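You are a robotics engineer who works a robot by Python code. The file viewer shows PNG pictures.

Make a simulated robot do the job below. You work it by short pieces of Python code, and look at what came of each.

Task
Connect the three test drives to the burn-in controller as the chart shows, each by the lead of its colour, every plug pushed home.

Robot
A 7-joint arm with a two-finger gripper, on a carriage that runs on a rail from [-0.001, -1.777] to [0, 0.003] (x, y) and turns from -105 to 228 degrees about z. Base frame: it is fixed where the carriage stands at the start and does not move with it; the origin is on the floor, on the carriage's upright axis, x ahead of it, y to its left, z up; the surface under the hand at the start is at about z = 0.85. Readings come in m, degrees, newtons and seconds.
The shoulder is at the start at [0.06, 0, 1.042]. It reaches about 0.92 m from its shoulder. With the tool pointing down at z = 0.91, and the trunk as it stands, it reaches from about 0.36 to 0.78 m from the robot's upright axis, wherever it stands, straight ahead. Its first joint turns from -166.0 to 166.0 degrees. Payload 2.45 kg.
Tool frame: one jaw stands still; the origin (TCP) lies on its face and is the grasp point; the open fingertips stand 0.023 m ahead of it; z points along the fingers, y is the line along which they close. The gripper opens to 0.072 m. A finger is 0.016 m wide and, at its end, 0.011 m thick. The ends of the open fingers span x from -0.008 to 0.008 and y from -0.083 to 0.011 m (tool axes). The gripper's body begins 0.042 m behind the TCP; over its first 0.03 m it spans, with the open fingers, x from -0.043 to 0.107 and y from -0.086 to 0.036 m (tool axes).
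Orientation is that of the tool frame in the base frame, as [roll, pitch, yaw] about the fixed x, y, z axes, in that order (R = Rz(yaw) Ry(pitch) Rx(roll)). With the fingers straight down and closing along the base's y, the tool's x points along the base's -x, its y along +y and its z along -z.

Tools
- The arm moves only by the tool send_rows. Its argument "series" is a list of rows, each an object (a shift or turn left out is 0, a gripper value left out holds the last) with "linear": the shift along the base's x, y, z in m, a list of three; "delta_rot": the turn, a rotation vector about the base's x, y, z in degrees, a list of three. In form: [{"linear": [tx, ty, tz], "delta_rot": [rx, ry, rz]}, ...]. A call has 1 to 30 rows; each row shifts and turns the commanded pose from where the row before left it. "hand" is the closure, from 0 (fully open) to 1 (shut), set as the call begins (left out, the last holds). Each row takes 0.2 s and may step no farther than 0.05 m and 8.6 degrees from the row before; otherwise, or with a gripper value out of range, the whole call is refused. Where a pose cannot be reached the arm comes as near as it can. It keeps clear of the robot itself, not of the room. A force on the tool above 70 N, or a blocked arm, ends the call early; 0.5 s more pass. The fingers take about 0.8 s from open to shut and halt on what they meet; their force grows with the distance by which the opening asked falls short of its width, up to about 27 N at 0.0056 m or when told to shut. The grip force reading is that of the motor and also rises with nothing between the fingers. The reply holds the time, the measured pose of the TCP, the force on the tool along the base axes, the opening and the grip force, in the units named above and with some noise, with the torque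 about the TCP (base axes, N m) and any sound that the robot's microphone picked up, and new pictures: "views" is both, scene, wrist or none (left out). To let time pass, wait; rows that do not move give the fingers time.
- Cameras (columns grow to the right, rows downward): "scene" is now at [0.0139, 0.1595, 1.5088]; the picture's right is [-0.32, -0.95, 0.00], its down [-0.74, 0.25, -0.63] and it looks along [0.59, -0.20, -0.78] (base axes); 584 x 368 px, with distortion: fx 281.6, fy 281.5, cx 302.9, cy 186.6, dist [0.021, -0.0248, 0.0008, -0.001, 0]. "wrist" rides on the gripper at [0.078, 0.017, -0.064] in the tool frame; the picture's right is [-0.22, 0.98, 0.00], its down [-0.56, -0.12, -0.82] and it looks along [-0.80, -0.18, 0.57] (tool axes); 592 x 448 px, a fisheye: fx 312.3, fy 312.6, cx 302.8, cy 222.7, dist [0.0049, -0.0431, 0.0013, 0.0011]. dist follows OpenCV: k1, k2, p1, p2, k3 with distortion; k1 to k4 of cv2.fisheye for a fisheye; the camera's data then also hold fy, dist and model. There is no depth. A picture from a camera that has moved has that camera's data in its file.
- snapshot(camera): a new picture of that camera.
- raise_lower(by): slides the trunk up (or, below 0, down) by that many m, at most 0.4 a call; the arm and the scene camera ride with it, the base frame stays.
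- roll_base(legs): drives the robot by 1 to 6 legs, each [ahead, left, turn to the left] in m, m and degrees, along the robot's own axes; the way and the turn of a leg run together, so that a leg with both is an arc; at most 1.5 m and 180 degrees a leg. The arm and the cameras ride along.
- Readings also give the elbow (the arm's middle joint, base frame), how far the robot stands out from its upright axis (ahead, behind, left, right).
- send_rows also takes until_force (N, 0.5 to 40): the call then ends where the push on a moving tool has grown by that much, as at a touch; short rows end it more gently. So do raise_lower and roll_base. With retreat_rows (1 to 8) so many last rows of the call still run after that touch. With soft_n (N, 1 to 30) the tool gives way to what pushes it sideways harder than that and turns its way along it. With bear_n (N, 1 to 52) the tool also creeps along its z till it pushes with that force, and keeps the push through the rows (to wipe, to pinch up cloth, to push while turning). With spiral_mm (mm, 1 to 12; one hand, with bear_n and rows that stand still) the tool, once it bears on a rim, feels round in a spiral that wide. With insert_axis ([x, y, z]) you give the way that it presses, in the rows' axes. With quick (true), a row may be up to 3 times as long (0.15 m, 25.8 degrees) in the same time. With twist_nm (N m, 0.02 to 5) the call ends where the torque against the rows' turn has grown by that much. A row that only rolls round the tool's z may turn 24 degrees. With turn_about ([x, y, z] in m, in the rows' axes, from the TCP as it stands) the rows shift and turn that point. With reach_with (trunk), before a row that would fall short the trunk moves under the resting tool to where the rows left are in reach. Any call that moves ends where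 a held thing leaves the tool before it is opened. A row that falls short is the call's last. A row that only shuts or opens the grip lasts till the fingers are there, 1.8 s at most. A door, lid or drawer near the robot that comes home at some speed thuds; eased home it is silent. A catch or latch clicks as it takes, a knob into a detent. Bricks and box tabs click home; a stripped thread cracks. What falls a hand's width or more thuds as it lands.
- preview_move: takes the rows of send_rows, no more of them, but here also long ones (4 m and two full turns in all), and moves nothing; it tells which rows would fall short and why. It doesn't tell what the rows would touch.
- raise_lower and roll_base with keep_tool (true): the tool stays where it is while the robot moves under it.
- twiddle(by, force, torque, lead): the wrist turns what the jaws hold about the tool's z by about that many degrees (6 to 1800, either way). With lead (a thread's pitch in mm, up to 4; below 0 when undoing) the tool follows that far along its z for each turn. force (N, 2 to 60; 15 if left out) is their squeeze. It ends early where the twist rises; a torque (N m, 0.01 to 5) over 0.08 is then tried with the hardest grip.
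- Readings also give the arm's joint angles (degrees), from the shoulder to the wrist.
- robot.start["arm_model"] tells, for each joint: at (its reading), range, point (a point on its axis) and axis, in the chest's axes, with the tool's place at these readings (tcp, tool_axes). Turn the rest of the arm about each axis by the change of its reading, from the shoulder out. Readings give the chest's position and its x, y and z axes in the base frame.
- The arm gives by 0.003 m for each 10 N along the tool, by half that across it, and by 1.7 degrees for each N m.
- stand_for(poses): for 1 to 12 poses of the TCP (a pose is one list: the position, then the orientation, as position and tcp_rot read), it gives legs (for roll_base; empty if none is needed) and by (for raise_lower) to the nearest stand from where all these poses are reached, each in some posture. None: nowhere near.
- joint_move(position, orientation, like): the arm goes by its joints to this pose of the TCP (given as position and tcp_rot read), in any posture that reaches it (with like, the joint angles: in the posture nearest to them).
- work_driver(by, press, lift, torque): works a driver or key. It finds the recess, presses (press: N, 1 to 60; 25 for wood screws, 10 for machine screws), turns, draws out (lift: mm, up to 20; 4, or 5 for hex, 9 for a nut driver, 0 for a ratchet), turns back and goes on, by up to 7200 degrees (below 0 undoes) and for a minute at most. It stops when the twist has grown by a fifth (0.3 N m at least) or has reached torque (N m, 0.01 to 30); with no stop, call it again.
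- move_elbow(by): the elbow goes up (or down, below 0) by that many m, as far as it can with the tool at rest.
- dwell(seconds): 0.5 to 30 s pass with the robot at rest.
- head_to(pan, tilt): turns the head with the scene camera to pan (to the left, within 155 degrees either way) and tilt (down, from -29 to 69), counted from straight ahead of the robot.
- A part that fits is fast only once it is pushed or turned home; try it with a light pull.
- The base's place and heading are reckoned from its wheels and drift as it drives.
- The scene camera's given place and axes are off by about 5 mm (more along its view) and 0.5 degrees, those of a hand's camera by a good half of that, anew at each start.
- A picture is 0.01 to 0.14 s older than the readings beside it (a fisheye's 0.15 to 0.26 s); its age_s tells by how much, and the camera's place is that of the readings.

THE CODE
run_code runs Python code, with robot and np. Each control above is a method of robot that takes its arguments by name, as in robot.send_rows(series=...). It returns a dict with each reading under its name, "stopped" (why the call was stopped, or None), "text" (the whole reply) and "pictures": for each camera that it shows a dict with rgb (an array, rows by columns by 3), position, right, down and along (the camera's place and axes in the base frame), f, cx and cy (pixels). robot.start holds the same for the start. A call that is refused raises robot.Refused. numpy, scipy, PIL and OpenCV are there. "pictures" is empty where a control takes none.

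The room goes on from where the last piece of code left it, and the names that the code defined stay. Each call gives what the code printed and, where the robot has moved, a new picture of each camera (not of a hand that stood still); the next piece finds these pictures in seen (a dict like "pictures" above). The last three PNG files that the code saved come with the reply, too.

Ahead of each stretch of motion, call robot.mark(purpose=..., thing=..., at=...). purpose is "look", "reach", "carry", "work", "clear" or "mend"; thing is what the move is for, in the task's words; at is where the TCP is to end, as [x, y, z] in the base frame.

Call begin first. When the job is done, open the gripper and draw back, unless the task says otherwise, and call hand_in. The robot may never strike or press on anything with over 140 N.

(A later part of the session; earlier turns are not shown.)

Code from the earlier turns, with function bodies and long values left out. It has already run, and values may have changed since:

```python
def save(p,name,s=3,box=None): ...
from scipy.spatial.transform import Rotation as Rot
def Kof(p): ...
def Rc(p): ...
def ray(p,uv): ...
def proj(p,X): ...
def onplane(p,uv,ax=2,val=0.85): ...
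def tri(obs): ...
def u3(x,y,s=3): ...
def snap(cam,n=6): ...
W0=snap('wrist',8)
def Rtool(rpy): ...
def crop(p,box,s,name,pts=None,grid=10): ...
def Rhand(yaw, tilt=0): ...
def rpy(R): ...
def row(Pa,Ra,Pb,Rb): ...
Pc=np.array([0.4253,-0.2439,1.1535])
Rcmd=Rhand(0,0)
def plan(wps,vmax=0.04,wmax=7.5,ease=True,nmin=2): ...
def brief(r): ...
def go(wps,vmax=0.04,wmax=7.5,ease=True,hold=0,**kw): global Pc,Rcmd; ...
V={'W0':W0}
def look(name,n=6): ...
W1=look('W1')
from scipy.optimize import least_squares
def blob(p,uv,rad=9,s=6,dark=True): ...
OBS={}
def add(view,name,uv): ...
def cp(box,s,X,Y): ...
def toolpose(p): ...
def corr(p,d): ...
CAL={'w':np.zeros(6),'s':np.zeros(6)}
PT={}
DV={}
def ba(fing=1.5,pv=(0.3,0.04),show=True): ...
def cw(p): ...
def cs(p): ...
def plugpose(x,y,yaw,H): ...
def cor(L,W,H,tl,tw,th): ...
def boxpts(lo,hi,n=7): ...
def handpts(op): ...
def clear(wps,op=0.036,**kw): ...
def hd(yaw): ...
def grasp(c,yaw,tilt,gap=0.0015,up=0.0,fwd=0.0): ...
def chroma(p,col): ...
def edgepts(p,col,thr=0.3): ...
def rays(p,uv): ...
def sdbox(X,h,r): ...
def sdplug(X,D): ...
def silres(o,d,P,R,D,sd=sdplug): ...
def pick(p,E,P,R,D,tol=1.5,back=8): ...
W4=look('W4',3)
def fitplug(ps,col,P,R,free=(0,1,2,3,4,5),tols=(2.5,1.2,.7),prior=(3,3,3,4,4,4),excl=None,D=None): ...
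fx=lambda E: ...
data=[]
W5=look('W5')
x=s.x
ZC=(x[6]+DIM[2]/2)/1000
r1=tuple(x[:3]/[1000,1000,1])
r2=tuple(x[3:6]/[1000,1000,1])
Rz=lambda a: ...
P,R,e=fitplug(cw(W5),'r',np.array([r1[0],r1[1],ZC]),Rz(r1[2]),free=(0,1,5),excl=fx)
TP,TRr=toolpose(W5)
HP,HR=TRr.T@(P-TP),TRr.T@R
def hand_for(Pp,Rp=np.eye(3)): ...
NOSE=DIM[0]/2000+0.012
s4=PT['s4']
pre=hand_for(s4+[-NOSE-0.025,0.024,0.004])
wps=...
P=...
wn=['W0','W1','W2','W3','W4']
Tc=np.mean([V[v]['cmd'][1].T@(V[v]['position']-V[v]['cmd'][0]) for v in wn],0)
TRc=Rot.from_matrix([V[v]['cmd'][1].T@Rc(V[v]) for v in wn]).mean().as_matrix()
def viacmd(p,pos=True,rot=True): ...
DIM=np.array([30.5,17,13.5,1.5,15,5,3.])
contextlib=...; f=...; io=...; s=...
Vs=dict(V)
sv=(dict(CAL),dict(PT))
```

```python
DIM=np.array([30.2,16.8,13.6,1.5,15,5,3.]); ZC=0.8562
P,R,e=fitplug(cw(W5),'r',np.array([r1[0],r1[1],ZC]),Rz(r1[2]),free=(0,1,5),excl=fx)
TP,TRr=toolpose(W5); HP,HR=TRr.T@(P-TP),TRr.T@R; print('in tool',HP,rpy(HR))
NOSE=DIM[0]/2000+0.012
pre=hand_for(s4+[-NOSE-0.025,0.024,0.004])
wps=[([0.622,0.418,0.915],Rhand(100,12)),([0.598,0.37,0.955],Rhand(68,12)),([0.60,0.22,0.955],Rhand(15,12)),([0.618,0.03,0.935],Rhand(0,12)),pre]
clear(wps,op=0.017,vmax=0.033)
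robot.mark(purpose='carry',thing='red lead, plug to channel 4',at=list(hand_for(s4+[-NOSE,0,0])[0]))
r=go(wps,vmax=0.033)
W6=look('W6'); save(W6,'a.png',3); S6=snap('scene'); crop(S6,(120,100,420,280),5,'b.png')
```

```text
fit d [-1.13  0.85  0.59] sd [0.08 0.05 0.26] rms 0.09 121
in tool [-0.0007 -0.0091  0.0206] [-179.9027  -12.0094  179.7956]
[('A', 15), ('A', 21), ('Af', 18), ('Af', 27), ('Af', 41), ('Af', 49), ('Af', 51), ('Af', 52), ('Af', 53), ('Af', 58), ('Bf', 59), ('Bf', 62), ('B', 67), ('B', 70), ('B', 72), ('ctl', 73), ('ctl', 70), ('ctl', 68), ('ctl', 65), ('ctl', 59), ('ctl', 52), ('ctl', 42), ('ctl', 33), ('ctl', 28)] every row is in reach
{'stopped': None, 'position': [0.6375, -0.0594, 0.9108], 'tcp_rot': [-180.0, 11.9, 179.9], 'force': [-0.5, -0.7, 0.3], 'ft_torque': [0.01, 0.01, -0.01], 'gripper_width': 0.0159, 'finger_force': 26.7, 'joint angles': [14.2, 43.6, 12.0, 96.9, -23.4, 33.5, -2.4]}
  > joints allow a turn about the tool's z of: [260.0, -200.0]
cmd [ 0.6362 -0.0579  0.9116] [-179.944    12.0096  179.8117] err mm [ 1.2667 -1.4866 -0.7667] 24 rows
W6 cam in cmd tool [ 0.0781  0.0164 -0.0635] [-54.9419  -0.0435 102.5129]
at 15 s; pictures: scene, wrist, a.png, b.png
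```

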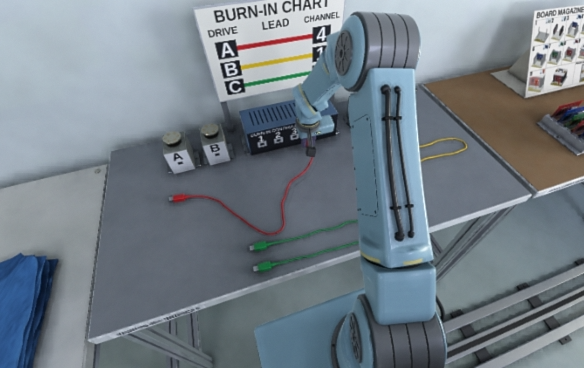

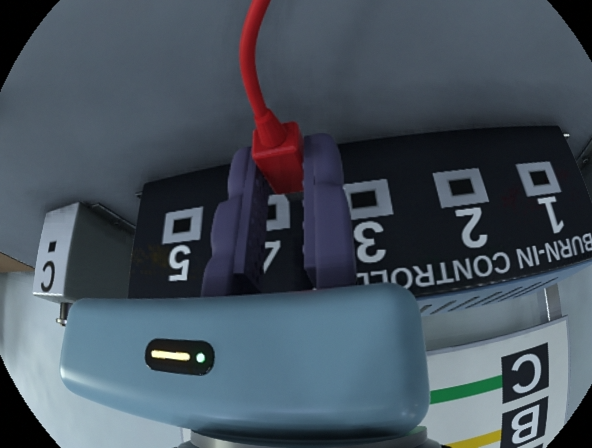

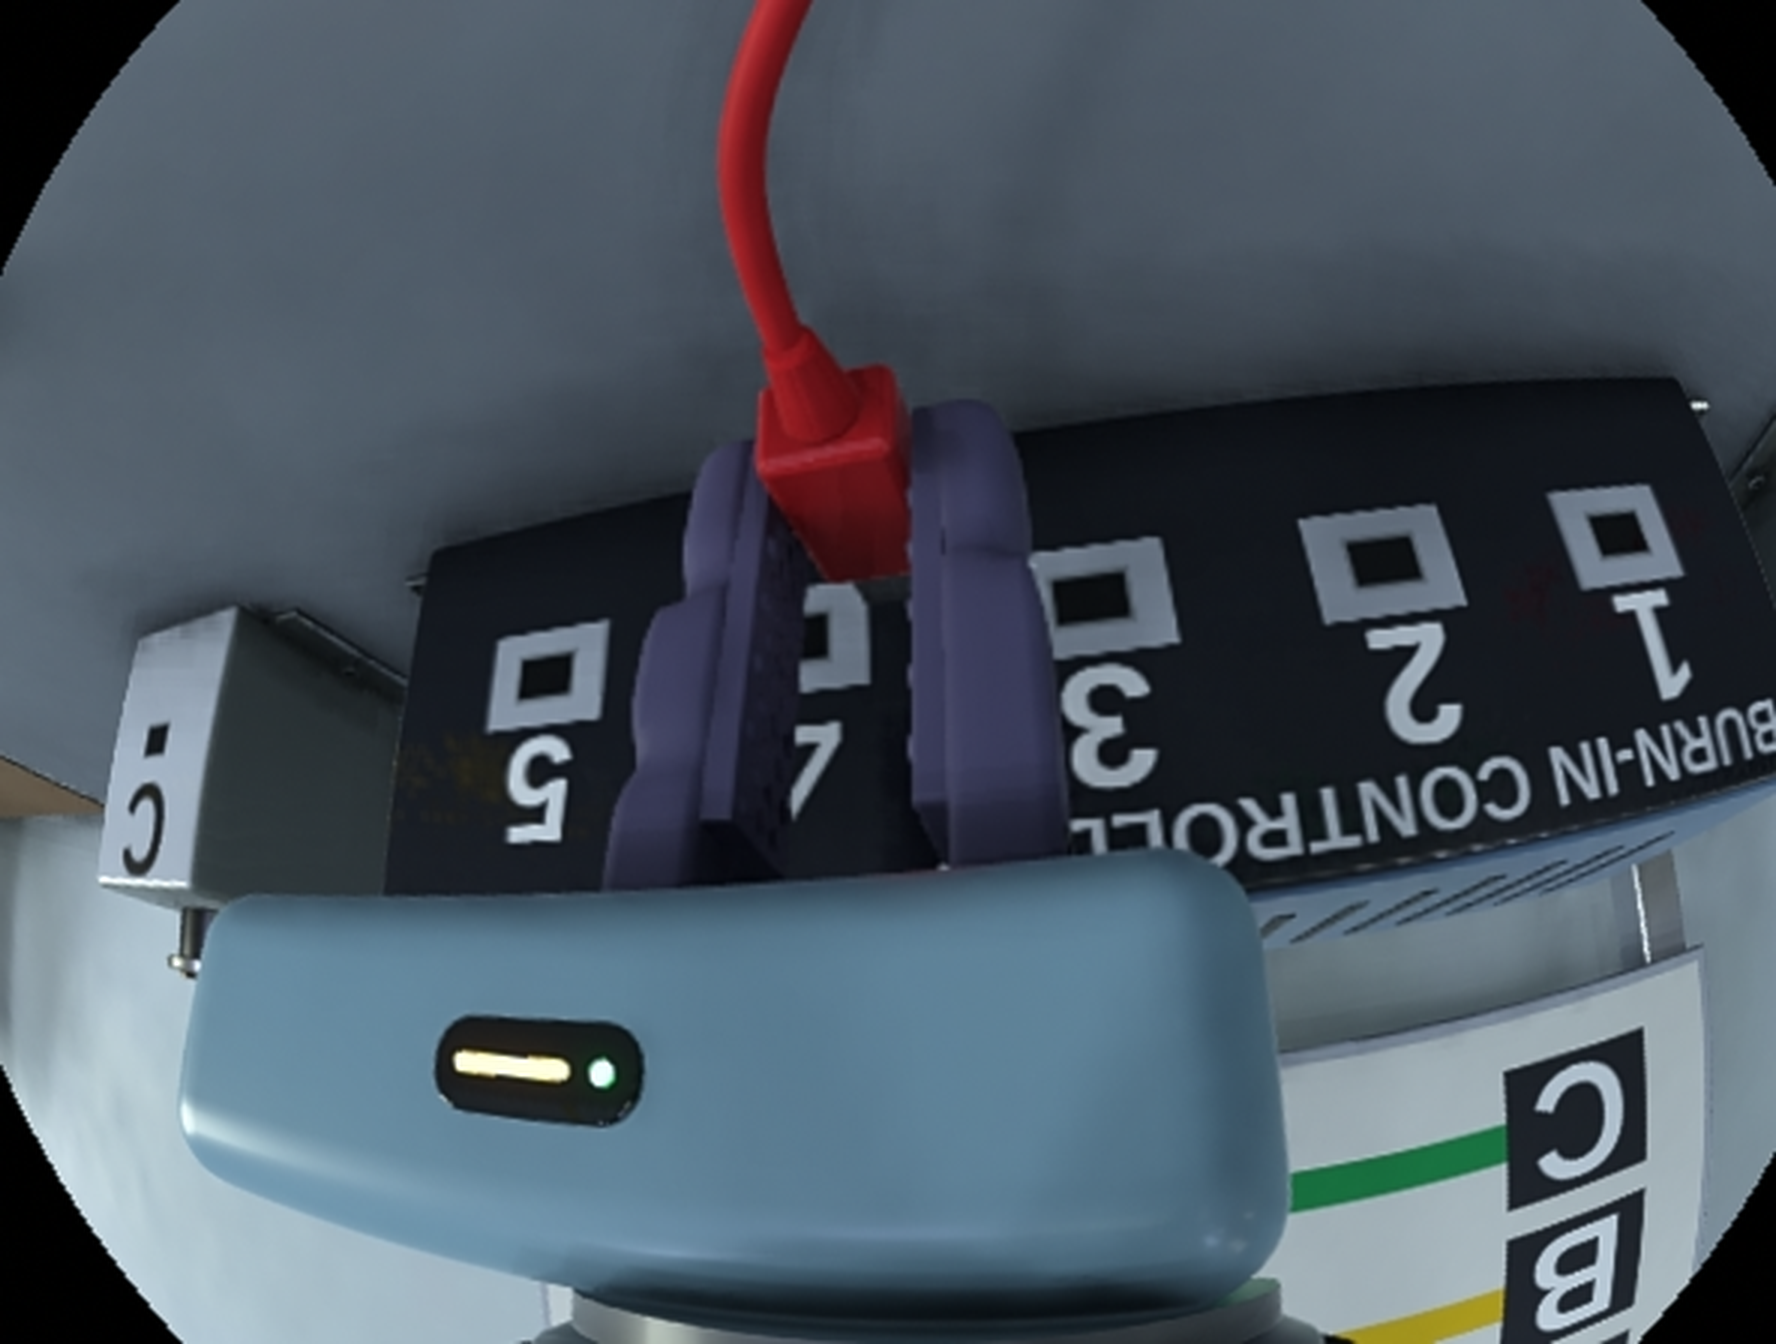

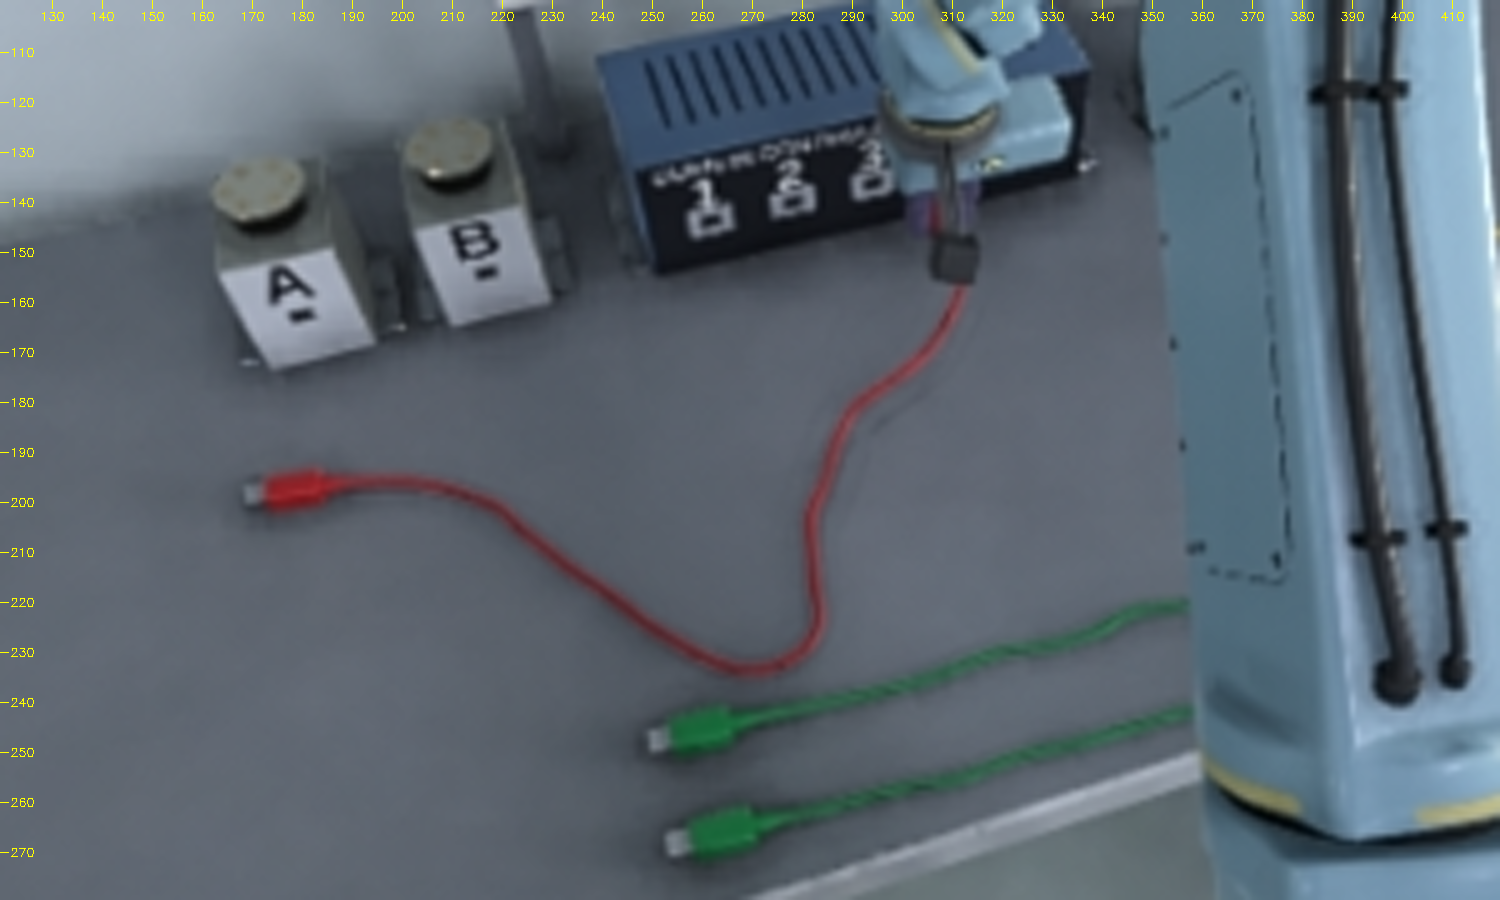

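```python
for n,uv in [('s5',(545,677)),('s3',(1088,596)),('s2',(1385,563)),('s1',(1616,536)),('sC',(156,739))]: add('W6',n,blob(W6,u3(*uv),{'s3':16,'s2':17,'s1':14,'s5':14,'sC':8}[n]))
print({n:(OBS[n]['W6'],proj(cw(W6),PT[n])) for n in OBS if 'W6' in OBS[n]})
ba(1.5,pv=(0.6,0.06))
crop(W6,(150,150,410,260),6,'a.png'); crop(W6,(400,140,592,240),8,'b.png')
```

```text
{'s5': (array([181.5378, 225.043 ]), array([186.5276, 224.6394])), 's3': (array([363.2083, 199.0807]), array([369.5964, 198.6766])), 's2': (array([460.7628, 186.5268]), array([466.2853, 186.2804])), 's1': (array([538.9707, 177.5171]), array([542.8349, 177.5339])), 'sC': (array([ 51.7577, 246.2203]), array([ 54.5903, 245.5131]))}
cost 11.898040370980183 w [-2.0076  2.4655 -3.4562 -0.3103 -0.0924  0.2643] [0.5552 0.5815 1.1905 0.1385 0.1151 0.0983] 
s [ 1.3238  0.4435  0.912  -0.2395 -0.2651  0.3128]
{'S0': 0.06, 'W0': 0.06, 'W1': 0.08, 'W2': 0.06, 'W6': 0.02, 'fing': 0.85} [-1.0065  0.199   0.3744 -0.3611  1.2776  1.1577]
W0 [-0.41  0.02  0.09  0.   -0.03  0.  ]
W1 [-0.34  0.31 -0.49 -0.02 -0.    0.01]
W2 [-0.46 -0.51  0.22  0.02 -0.02  0.01]
W6 [ 2.03 -0.06 -0.23  0.    0.04 -0.01]
s5 [ 0.6923 -0.1465  0.8881] [1.4 0.9 1.2]
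s4 [ 0.6924 -0.0921  0.888 ] [1.4 0.9 1.2]
s3 [ 0.6924 -0.0378  0.8881] [1.4 0.8 1.2]
s2 [0.6926 0.0165 0.8879] [1.6 0.9 1.2]
s1 [0.6926 0.071  0.8879] [1.4 0.8 1.2]
sB [0.6922 0.2135 0.8882] [1.7 0.8 1.4]
sA [0.6921 0.3242 0.888 ] [1.9 1.2 1.6]
sC [ 0.6923 -0.2996  0.888 ] [1.6 1.7 1.4]
b6 [0.7213 0.3151 0.9546] [2.4 1.4 1.4]
b7 [0.7224 0.334  0.954 ] [2.5 1.6 1.4]
Bbr [0.6936 0.1824 0.8493] [2.2 1.  2. ]
Bbl [0.693  0.2451 0.8499] [2.4 1.2 2.2]
Btr [0.6943 0.1814 0.9313] [2.  0.9 1.5]
Abr [0.6919 0.2917 0.8507] [2.7 1.6 2.5]
Abl [0.6929 0.3565 0.849 ] [3.5 2.9 3.3]
Atr [0.6951 0.2929 0.9307] [2.9 1.6 1.8]
Atl [0.6947 0.3574 0.9308] [4.  3.2 2.4]
at 15 s; pictures: a.png, b.png
```

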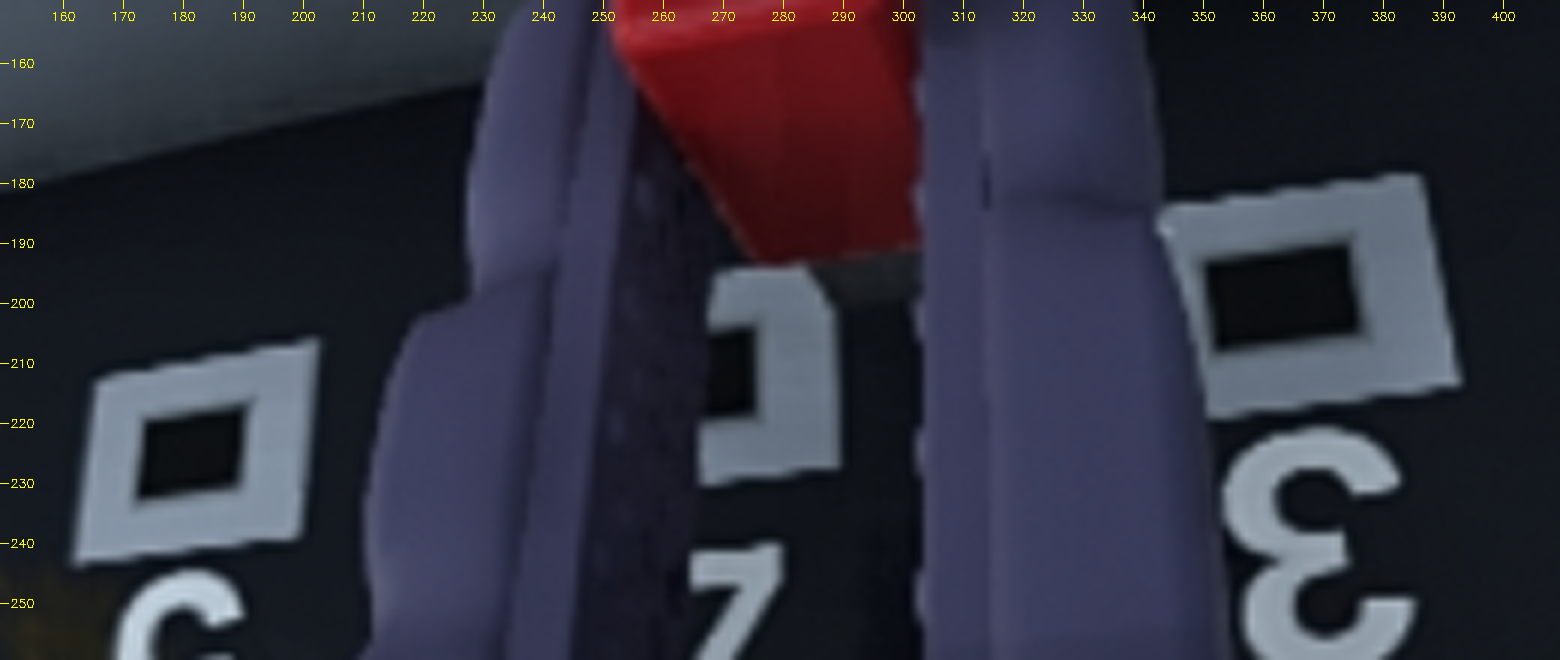

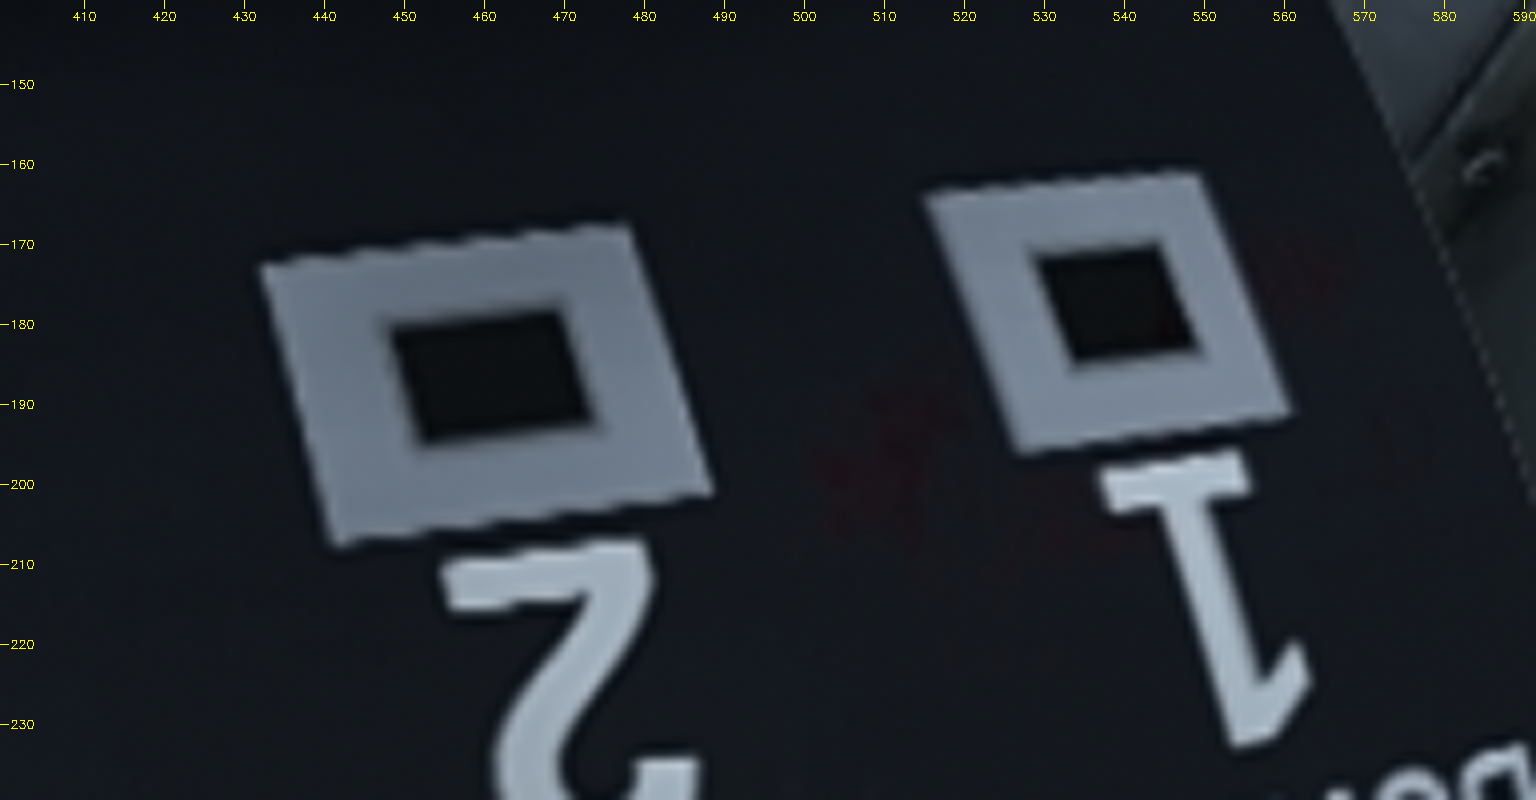

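```python
CALW=CAL['w'].copy()
def cw(p): return corr(p,CALW)
def ct(name): return corr(V[name],CALW+DV.get(name,0))
# plug size from the plug spacing (far view fixes the scale, near views the shape)
dat=[]
for v in ('W2','W3','W4'):
    p=ct(v); E=edgepts(p,'r'); E=E[~fx(E)]
    for n,q in (('r1',r1),('r2',r2)):
        with contextlib.redirect_stdout(io.StringIO()): P2,R2,e=fitplug(p,'r',np.array([q[0],q[1],ZC]),Rz(q[2]),free=(0,1,5),excl=fx,tols=(3,1.5,.7))
        e,d=pick(p,e,P2,R2,DIM,.7,back=1); dat.append((v,n,p,e,d))
def f(x):
    D=np.r_[x[7:10],x[16],15,5,3]; r=[]
    for v,n,p,e,d in dat:
        k=0 if n=='r1' else 3; P=np.array([x[k],x[k+1],850+x[9]/2-.15])/1000
        if v!='W2': P=P+(x[10:13] if v=='W3' else x[13:16])/1000
        r.append(silres(p['position'],d,P,Rz(x[k+2]),D)[0])
    return np.concatenate(r+[x[10:16]*.05,[x[6]-856]])
s=least_squares(f,np.r_[645.9,425.2,103,590.3,412.3,103,856,30,17,13.5,np.zeros(6),1.5]); print(s.x,np.std(s.fun)); x=s.x
DIM=np.r_[x[7:10],x[16],15,5,3]; z5=(850+x[9]/2-.15+x[15])/1000; print('plug centre height in W4/W5 frame',z5)
P,R,e=fitplug(cw(W5),'r',np.array([x[0]+x[13],x[1]+x[14],z5*1000])/1000,Rz(x[2]),free=(0,1,5),excl=fx)
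def intool(p,P,R):
    # plug pose in the frame that rides with the (calibrated) camera
    TP,TRr=tp(p); return TRr.T@(P-TP),TRr.T@R
q=cw(W0); P_,R_=toolpose(W0); Tt2=R_.T@(q['position']-P_); TR2=R_.T@Rc(q)
def tp(p): R=Rc(p)@TR2.T; return p['position']-R@Tt2,R
HP,HR=intool(cw(W5),P,R); print('W5',HP,rpy(HR))
p=ct('W6'); TP,TRr=tp(p); print('true tool',TP,rpy(TRr),'cmd',Pc)
P,R,e=fitplug(p,'r',TP+TRr@HP,TRr@HR,excl=fx,prior=(1,1,1,2,2,2)); print('W6',*[a if a.ndim==1 else rpy(a) for a in intool(p,P,R)],P,rpy(R))
P,R,e=fitplug(p,'r',TP+TRr@HP,TRr@HR,excl=fx,prior=(1,1,1,2,2,2),free=(0,1,4)); print(P,rpy(R))
tg=np.array([[DIM[0]/2000+.012,y,z] for y in(-.006,.006) for z in(-.0035,.0035)])
crop(W6,(240,100,330,215),10,'a.png',proj(p,P+tg@R.T))
crop(W1,(15,70,75,120),16,'b.png')
```

```text
[644.8349 421.6819 103.136  590.3902 408.7968 103.7071 856.      29.8552
  16.8725  13.6969   1.0348   1.2815   1.8396   0.6254   0.048    1.011
   2.0077] 0.12474872668054802
plug centre height in W4/W5 frame 0.8577094910988707
fit d [0.91 0.1  0.19] sd [0.08 0.05 0.26] rms 0.079 122
W5 [ 0.0012 -0.0084  0.0187] [-179.8679  -12.0091  179.6283]
true tool [ 0.6371 -0.0573  0.9114] [-179.8168   12.0055  179.862 ] cmd [ 0.6362 -0.0579  0.9116]
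fit d [ 0.13 -0.29 -0.03  0.06  0.12 -0.25] sd [0.4  0.16 0.31 0.77 0.58 0.32] rms 0.083 127
W6 [ 0.0011 -0.0087  0.0187] [-179.8582  -12.1247  179.8809] [ 0.6399 -0.0661  0.893 ] [-0.0622  0.1196 -0.06  ]
fit d [ 0.11 -0.25  0.06] sd [0.08 0.04 0.3 ] rms 0.093 125
[ 0.6399 -0.066   0.893 ] [-0.1244  0.0696  0.1873]
at 15 s; pictures: a.png, b.png
```

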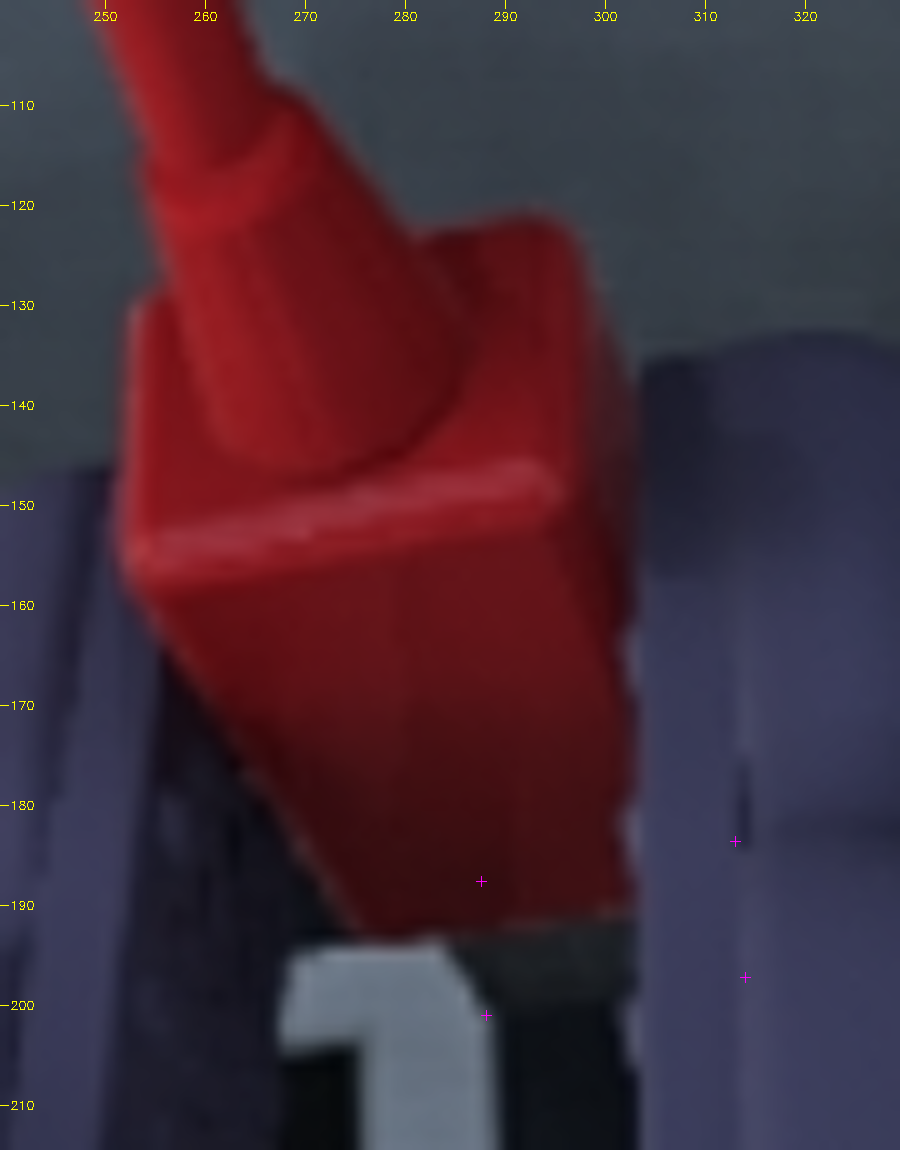

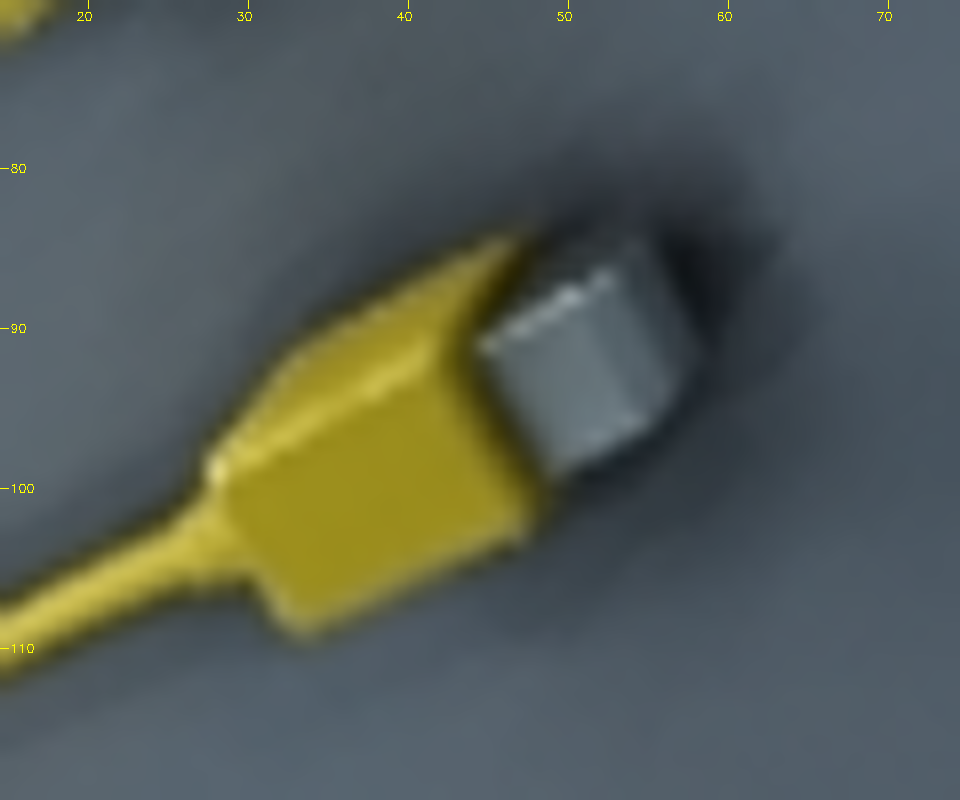

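```python
NOSE=DIM[0]/2000+0.012
SOCK={k:np.array([0.6924,PT[k][1],0.888]) for k in ('s1','s2','s3','s4','s5','sA','sB','sC')}
def pnp(name,obs,prior=(1.5,0.08)):
    p=V[name]; X=np.array([o[0] for o in obs]); U=np.array([o[1] for o in obs]); sg=np.array([o[2] if len(o)>2 else .2 for o in obs])[:,None]
    s=least_squares(lambda x:np.r_[((proj(corr(p,CALW+x),X)-U)/sg).ravel(),x[:3]/prior[0],x[3:]/prior[1]],np.zeros(6),loss='soft_l1',f_scale=2)
    DV[name]=s.x; print('pnp',np.round(s.x,2),'res px',np.round((proj(ct(name),X)-U).ravel(),2)); return ct(name)
def sockobs(name,keys):
    p=V[name]; o=[]
    for k in keys:
        uv=proj(cw(p),SOCK[k]); rad=int(0.0098*p['f']/np.linalg.norm(SOCK[k]-p['position']))+1
        o.append((SOCK[k],blob(p,uv,rad)))
    return o
def inhand(p,col,free=(0,1,4)):
    TP,TRr=tp(p); P,R,e=fitplug(p,col,TP+TRr@HP,TRr@HR,excl=fx,prior=(1.5,1,1,2,2,2),free=free)
    print('plug',P,rpy(R),'tip',P+R[:,0]*NOSE); return P,R
d=SOCK['s4']+[-NOSE-0.004,0,0]-P
r=go([(Pc+d*[.4,.85,.85],Rcmd),(Pc+d,Rcmd)],vmax=0.015)
W7=look('W7'); save(W7,'a.png',2)
print({k:proj(cw(W7),SOCK[k]) for k in SOCK})
```

```text
{'stopped': None, 'position': [0.6601, -0.0855, 0.9064], 'tcp_rot': [-180.0, 11.9, 179.8], 'force': [-0.1, -0.4, -0.3], 'ft_torque': [-0.01, -0.01, 0.0], 'gripper_width': 0.0159, 'finger_force': 26.9, 'joint angles': [16.5, 46.8, 12.6, 91.0, -23.9, 36.8, -6.5]}
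  > joints allow a turn about the tool's z of: [260.0, -190.0]
cmd [ 0.6578 -0.084   0.9066] [-179.944    12.0096  179.8117] err mm [ 2.3153 -1.4754 -0.1817] 5 rows
W7 cam in cmd tool [ 0.0787  0.0178 -0.0644] [-54.9921  -0.071  102.5204]
{'s1': array([585.0759, 163.3976]), 's2': array([517.7918, 169.0418]), 's3': array([419.1163, 180.0313]), 's4': array([304.3731, 195.5364]), 's5': array([202.1966, 211.4493]), 'sA': array([678.7049, 161.8321]), 'sB': array([659.9516, 160.8478]), 'sC': array([ 48.3648, 239.97  ])}
at 17 s; pictures: scene, wrist, a.png
```

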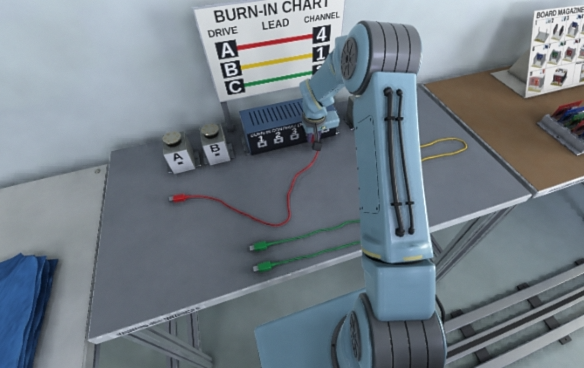

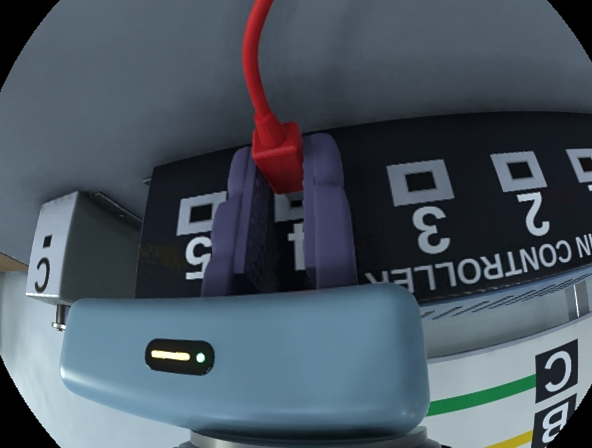

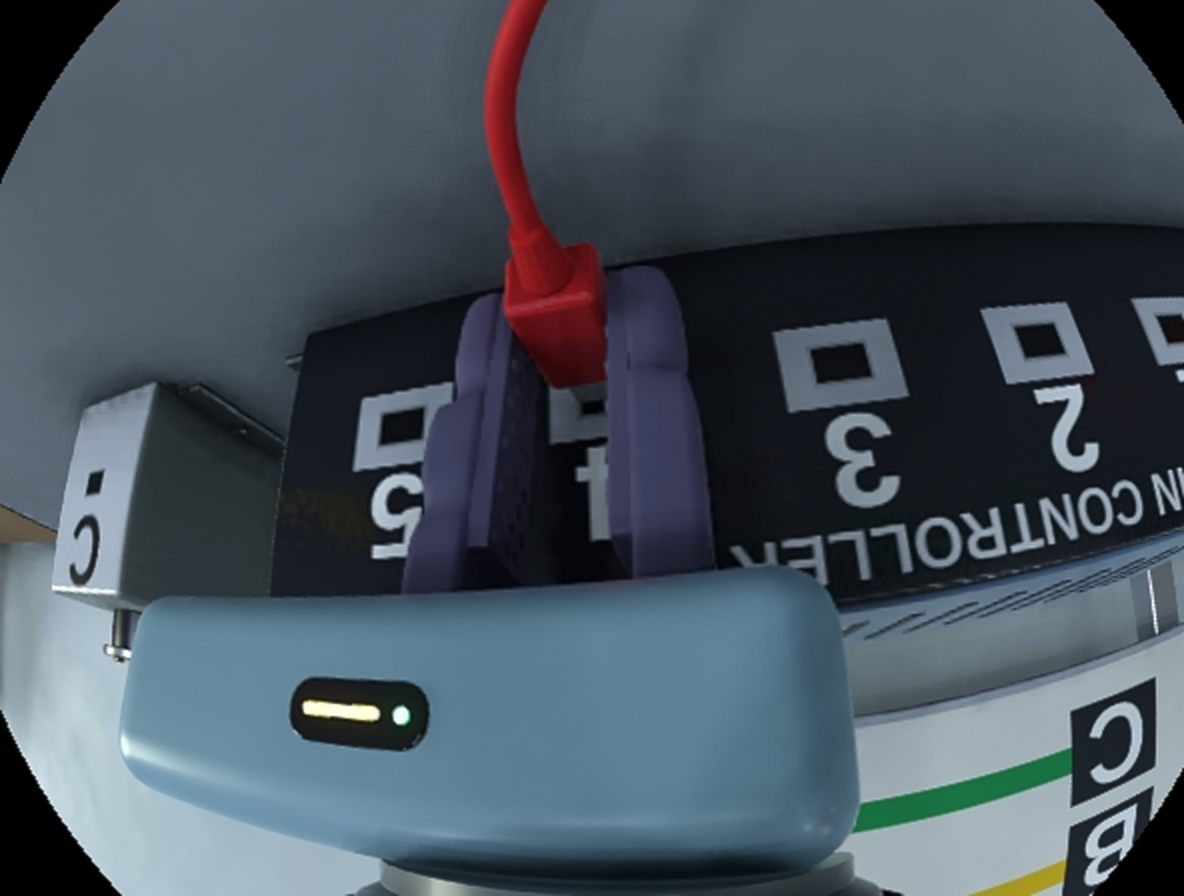

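```python
p=pnp('W7',[(SOCK[k],blob(W7,uv,rd)) for k,uv,rd in [('s2',(518,169),17),('s3',(419,181),20),('sC',(47,241),8)]])
P,R=inhand(p,'r'); print(SOCK['s4'],tp(p)[0]-Pc)
mouth=np.array([[0,y,z] for y in(-.0069,.0069) for z in(-.0049,.0049)])
crop(W7,(170,160,330,240),9,'a.png',np.r_[proj(p,SOCK['s4']+mouth),proj(p,SOCK['s5']+mouth)])
```

```text
pnp [ 0.21 -0.65  1.57  0.01  0.01  0.02] res px [ 0.    0.07 -0.01 -0.07  0.02 -0.  ]
fit d [ 0.02 -0.23  0.23] sd [0.08 0.04 0.3 ] rms 0.087 124
plug [ 0.6617 -0.0929  0.8875] [-0.1417  0.1971  0.1295] tip [ 0.6886 -0.0928  0.8874]
[ 0.6924 -0.0921  0.888 ] [ 0.0012 -0.0001 -0.0006]
at 17 s; pictures: a.png
```

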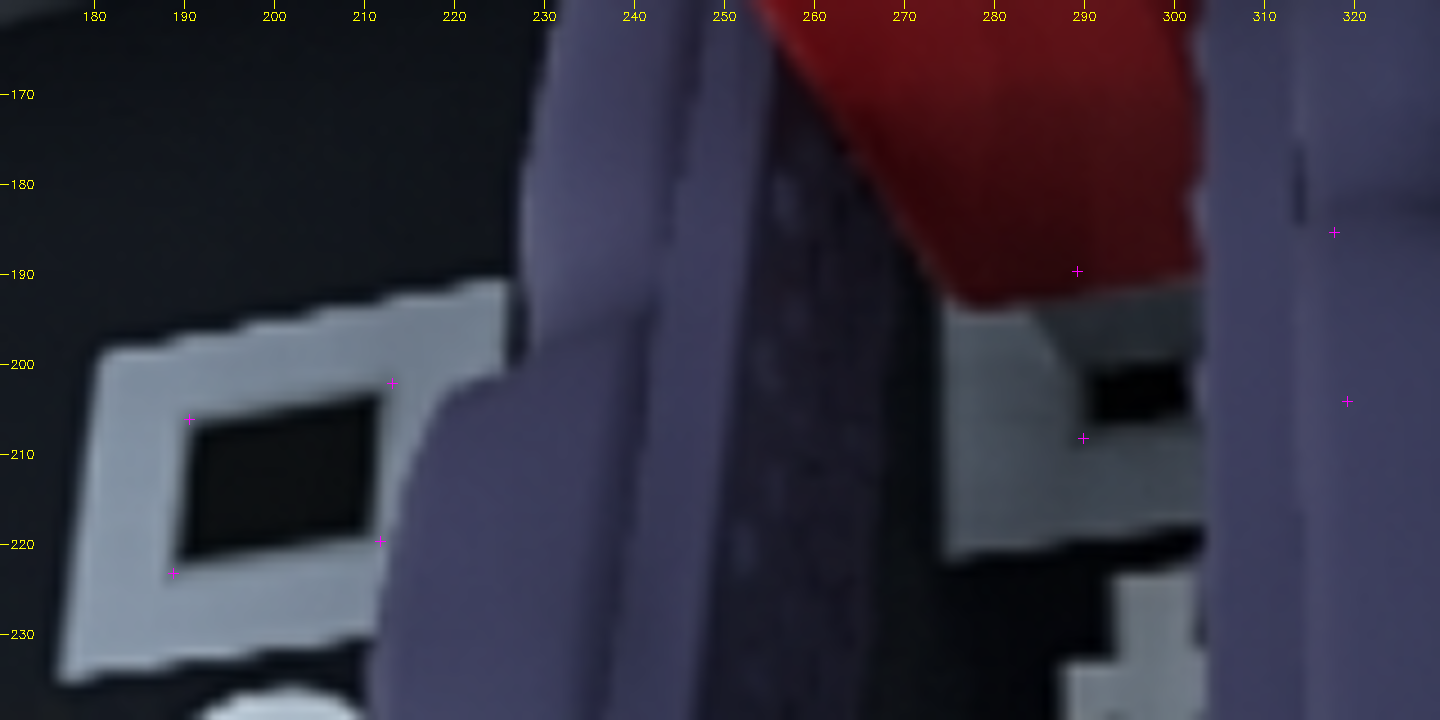

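```python
def rows_lin(ds,**kw):
    global Pc
    r=robot.send_rows(series=[{'linear':[float(v) for v in d]} for d in ds],**kw); Pc=Pc+np.sum(ds,0); brief(r); print('cmd',Pc,'err mm',(np.array(r['position'])-Pc)*1000); return r
tip=P+R[:,0]*NOSE; e=SOCK['s4']-tip
robot.mark(purpose='work',thing='red lead, plug into channel 4',at=list(Pc+e+[0.012,0,0]))
Pb=Pc.copy()
r=rows_lin([[0.002,e[1],e[2]]]+[[0.002,0,0]]*5+[[0.001,0,0]]*7,until_force=20)
print(r['text'])
W8=look('W8'); save(W8,'a.png',2); print({k:proj(cw(W8),SOCK[k]) for k in SOCK})
```

```text
{'stopped': None, 'position': [0.6734, -0.0841, 0.9087], 'tcp_rot': [-179.8, 11.4, 179.6], 'force': [-15.3, 0.5, 3.5], 'ft_torque': [-0.03, 0.16, -0.09], 'gripper_width': 0.0159, 'finger_force': 27.2, 'joint angles': [15.8, 48.4, 12.5, 86.9, -24.4, 40.5, -7.7]}
  > joints allow a turn about the tool's z of: [260.0, -190.0]
  > heard: snap
cmd [ 0.6768 -0.0834  0.9072] err mm [-3.3847 -0.7377  1.5481]
clock: 19.3
position: [0.6734, -0.0841, 0.9087]
tcp_rot: [-179.8, 11.4, 179.6]
force: [-15.3, 0.5, 3.5]
ft_torque: [-0.03, 0.16, -0.09]
gripper_width: 0.0159
finger_force: 27.2
joint angles: [15.8, 48.4, 12.5, 86.9, -24.4, 40.5, -7.7]
elbow: [0.3792, -0.0774, 1.2847]
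joints allow a turn about the tool's z of: [260.0, -190.0]
trunk travel left (down, up): [-0.525, 0.065]
robot x, y, heading: [-0.0024, -0.0003, 0.2]
stands out: [0.705, 0.228, 0.225, 1.987]
chest position: [-0.0008, 0.0004, 1.0415]
chest axes: [[1.0, -0.0001, 0.0013], [0.0001, 1.0, 0.0], [-0.0013, 0.0, 1.0]]
head pan, tilt: [-18.7, 51.2]
heard: snap
W8 cam in cmd tool [ 0.0823  0.0171 -0.066 ] [-54.424   -0.4195 102.7932]
{'s1': array([596.6171, 149.5715]), 's2': array([529.2598, 152.6878]), 's3': array([424.3515, 162.7068]), 's4': array([299.0161, 179.9548]), 's5': array([189.8618, 198.9178]), 'sA': array([682.1135, 155.7096]), 'sB': array([665.8039, 152.4992]), 'sC': array([ 37.5852, 233.09  ])}
at 19 s; pictures: scene, wrist, a.png
```

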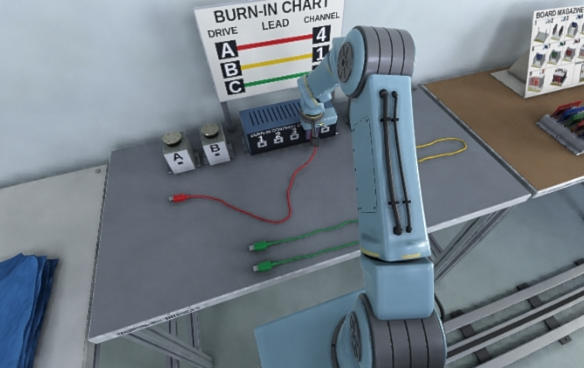

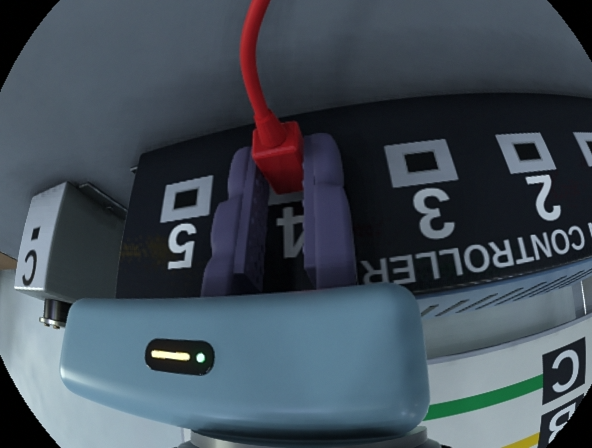

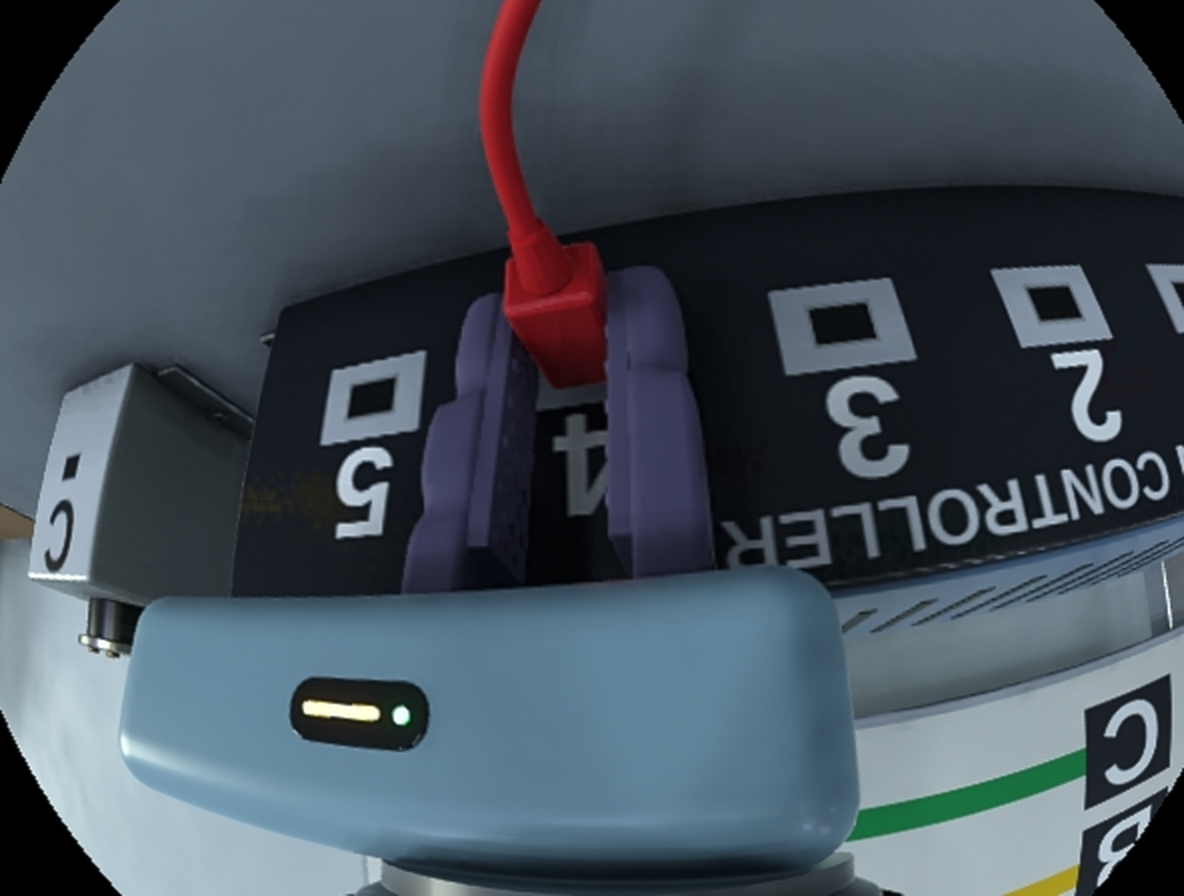

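```python
p=pnp('W8',[(SOCK[k],blob(W8,uv,rd)) for k,uv,rd in [('s2',(525,150),17),('s3',(420,162),22),('s5',(186,199),18),('sC',(35,233),8)]],prior=(2,.3))
P,R=inhand(p,'r'); print('gap mm',(SOCK['s4'][0]-P[0])*1000-DIM[0]/2,tp(p)[0]-Pc,rpy(tp(p)[1]))
crop(W8,(240,100,330,215),10,'a.png')
```

```text
pnp [1.43 0.33 0.61 0.01 0.21 0.1 ] res px [ 0.02  0.05 -0.02 -0.03  0.   -0.04  0.02  0.04]
fit d [-0.18 -0.18 -0.02] sd [0.08 0.04 0.29] rms 0.093 124
plug [ 0.6756 -0.0918  0.8893] [-0.141   0.5375 -0.0296] tip [ 0.7025 -0.0918  0.889 ]
gap mm 1.8971274679341743 [-0.0035  0.0002  0.0006] [-179.7967   11.448   179.649 ]
at 19 s; pictures: a.png
```

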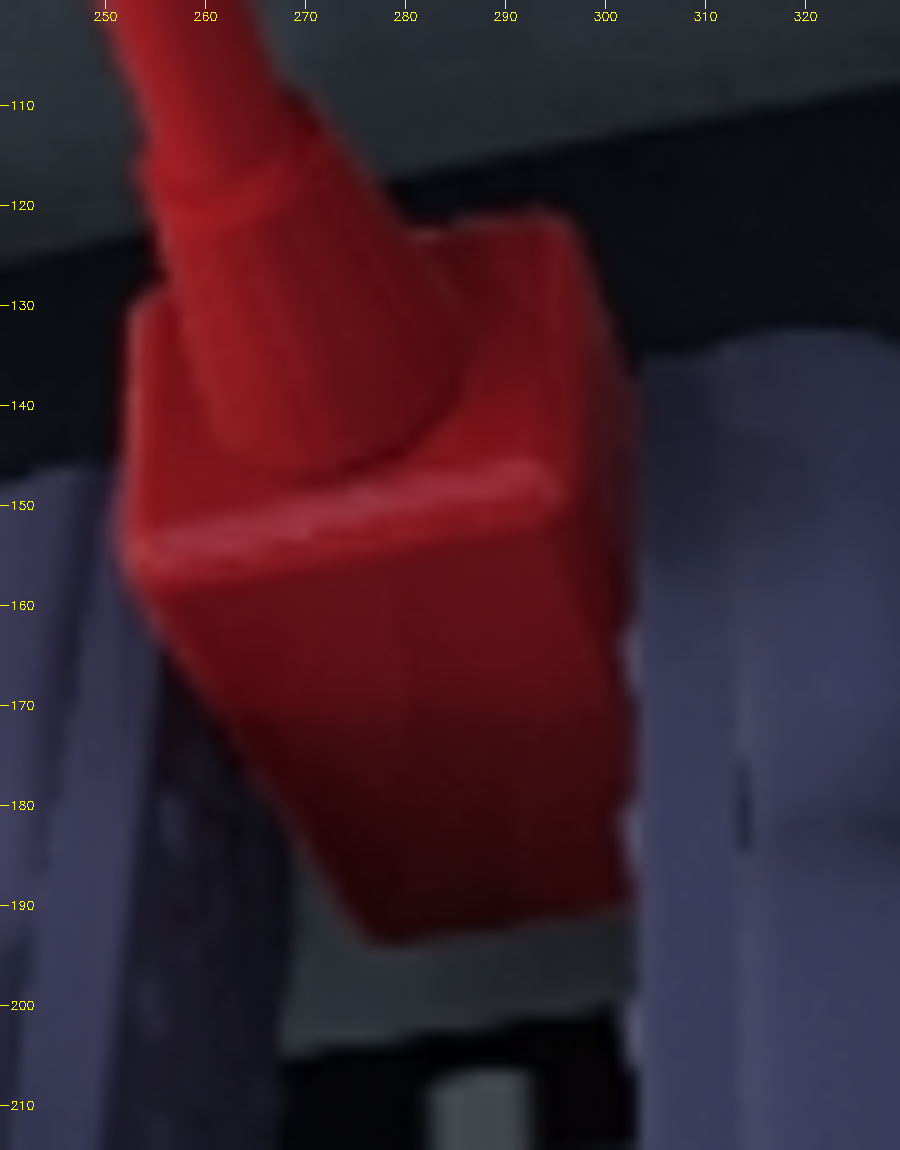

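```python
r=rows_lin([[0.001,0,0.0003]]*2,until_force=12)
W9=look('W9')
p=pnp('W9',[(SOCK[k],blob(W9,uv,rd)) for k,uv,rd in [('s2',(525,150),17),('s3',(420,162),22),('s5',(186,199),18),('sC',(35,233),8)]],prior=(2,.3))
P,R=inhand(p,'r'); print('gap mm',(SOCK['s4'][0]-P[0])*1000-DIM[0]/2,tp(p)[0]-Pc,rpy(tp(p)[1]))
```

```text
{'stopped': None, 'position': [0.6735, -0.0841, 0.9088], 'tcp_rot': [-179.9, 11.0, 179.4], 'force': [-20.8, 1.2, 1.3], 'ft_torque': [-0.03, 0.28, -0.1], 'gripper_width': 0.0159, 'finger_force': 27.0, 'joint angles': [15.8, 48.5, 12.5, 86.5, -24.4, 41.0, -7.9]}
  > joints allow a turn about the tool's z of: [260.0, -190.0]
cmd [ 0.6788 -0.0834  0.9078] err mm [-5.2847 -0.7377  1.0481]
W9 cam in cmd tool [ 0.0845  0.0175 -0.0676] [-54.1637  -0.3058 102.7684]
pnp [ 1.41 -0.37  1.91 -0.    0.   -0.01] res px [-0.01  0.04  0.   -0.03  0.01 -0.04  0.    0.04]
fit d [-0.2  -0.19 -0.09] sd [0.08 0.04 0.3 ] rms 0.093 123
plug [ 0.6756 -0.0918  0.8894] [-0.1619  0.7319 -0.1238] tip [ 0.7025 -0.0918  0.8891]
gap mm 1.8643184345649555 [-0.0054  0.0003  0.0001] [-179.7738   11.1907  179.5594]
at 20 s; pictures: scene, wrist
```

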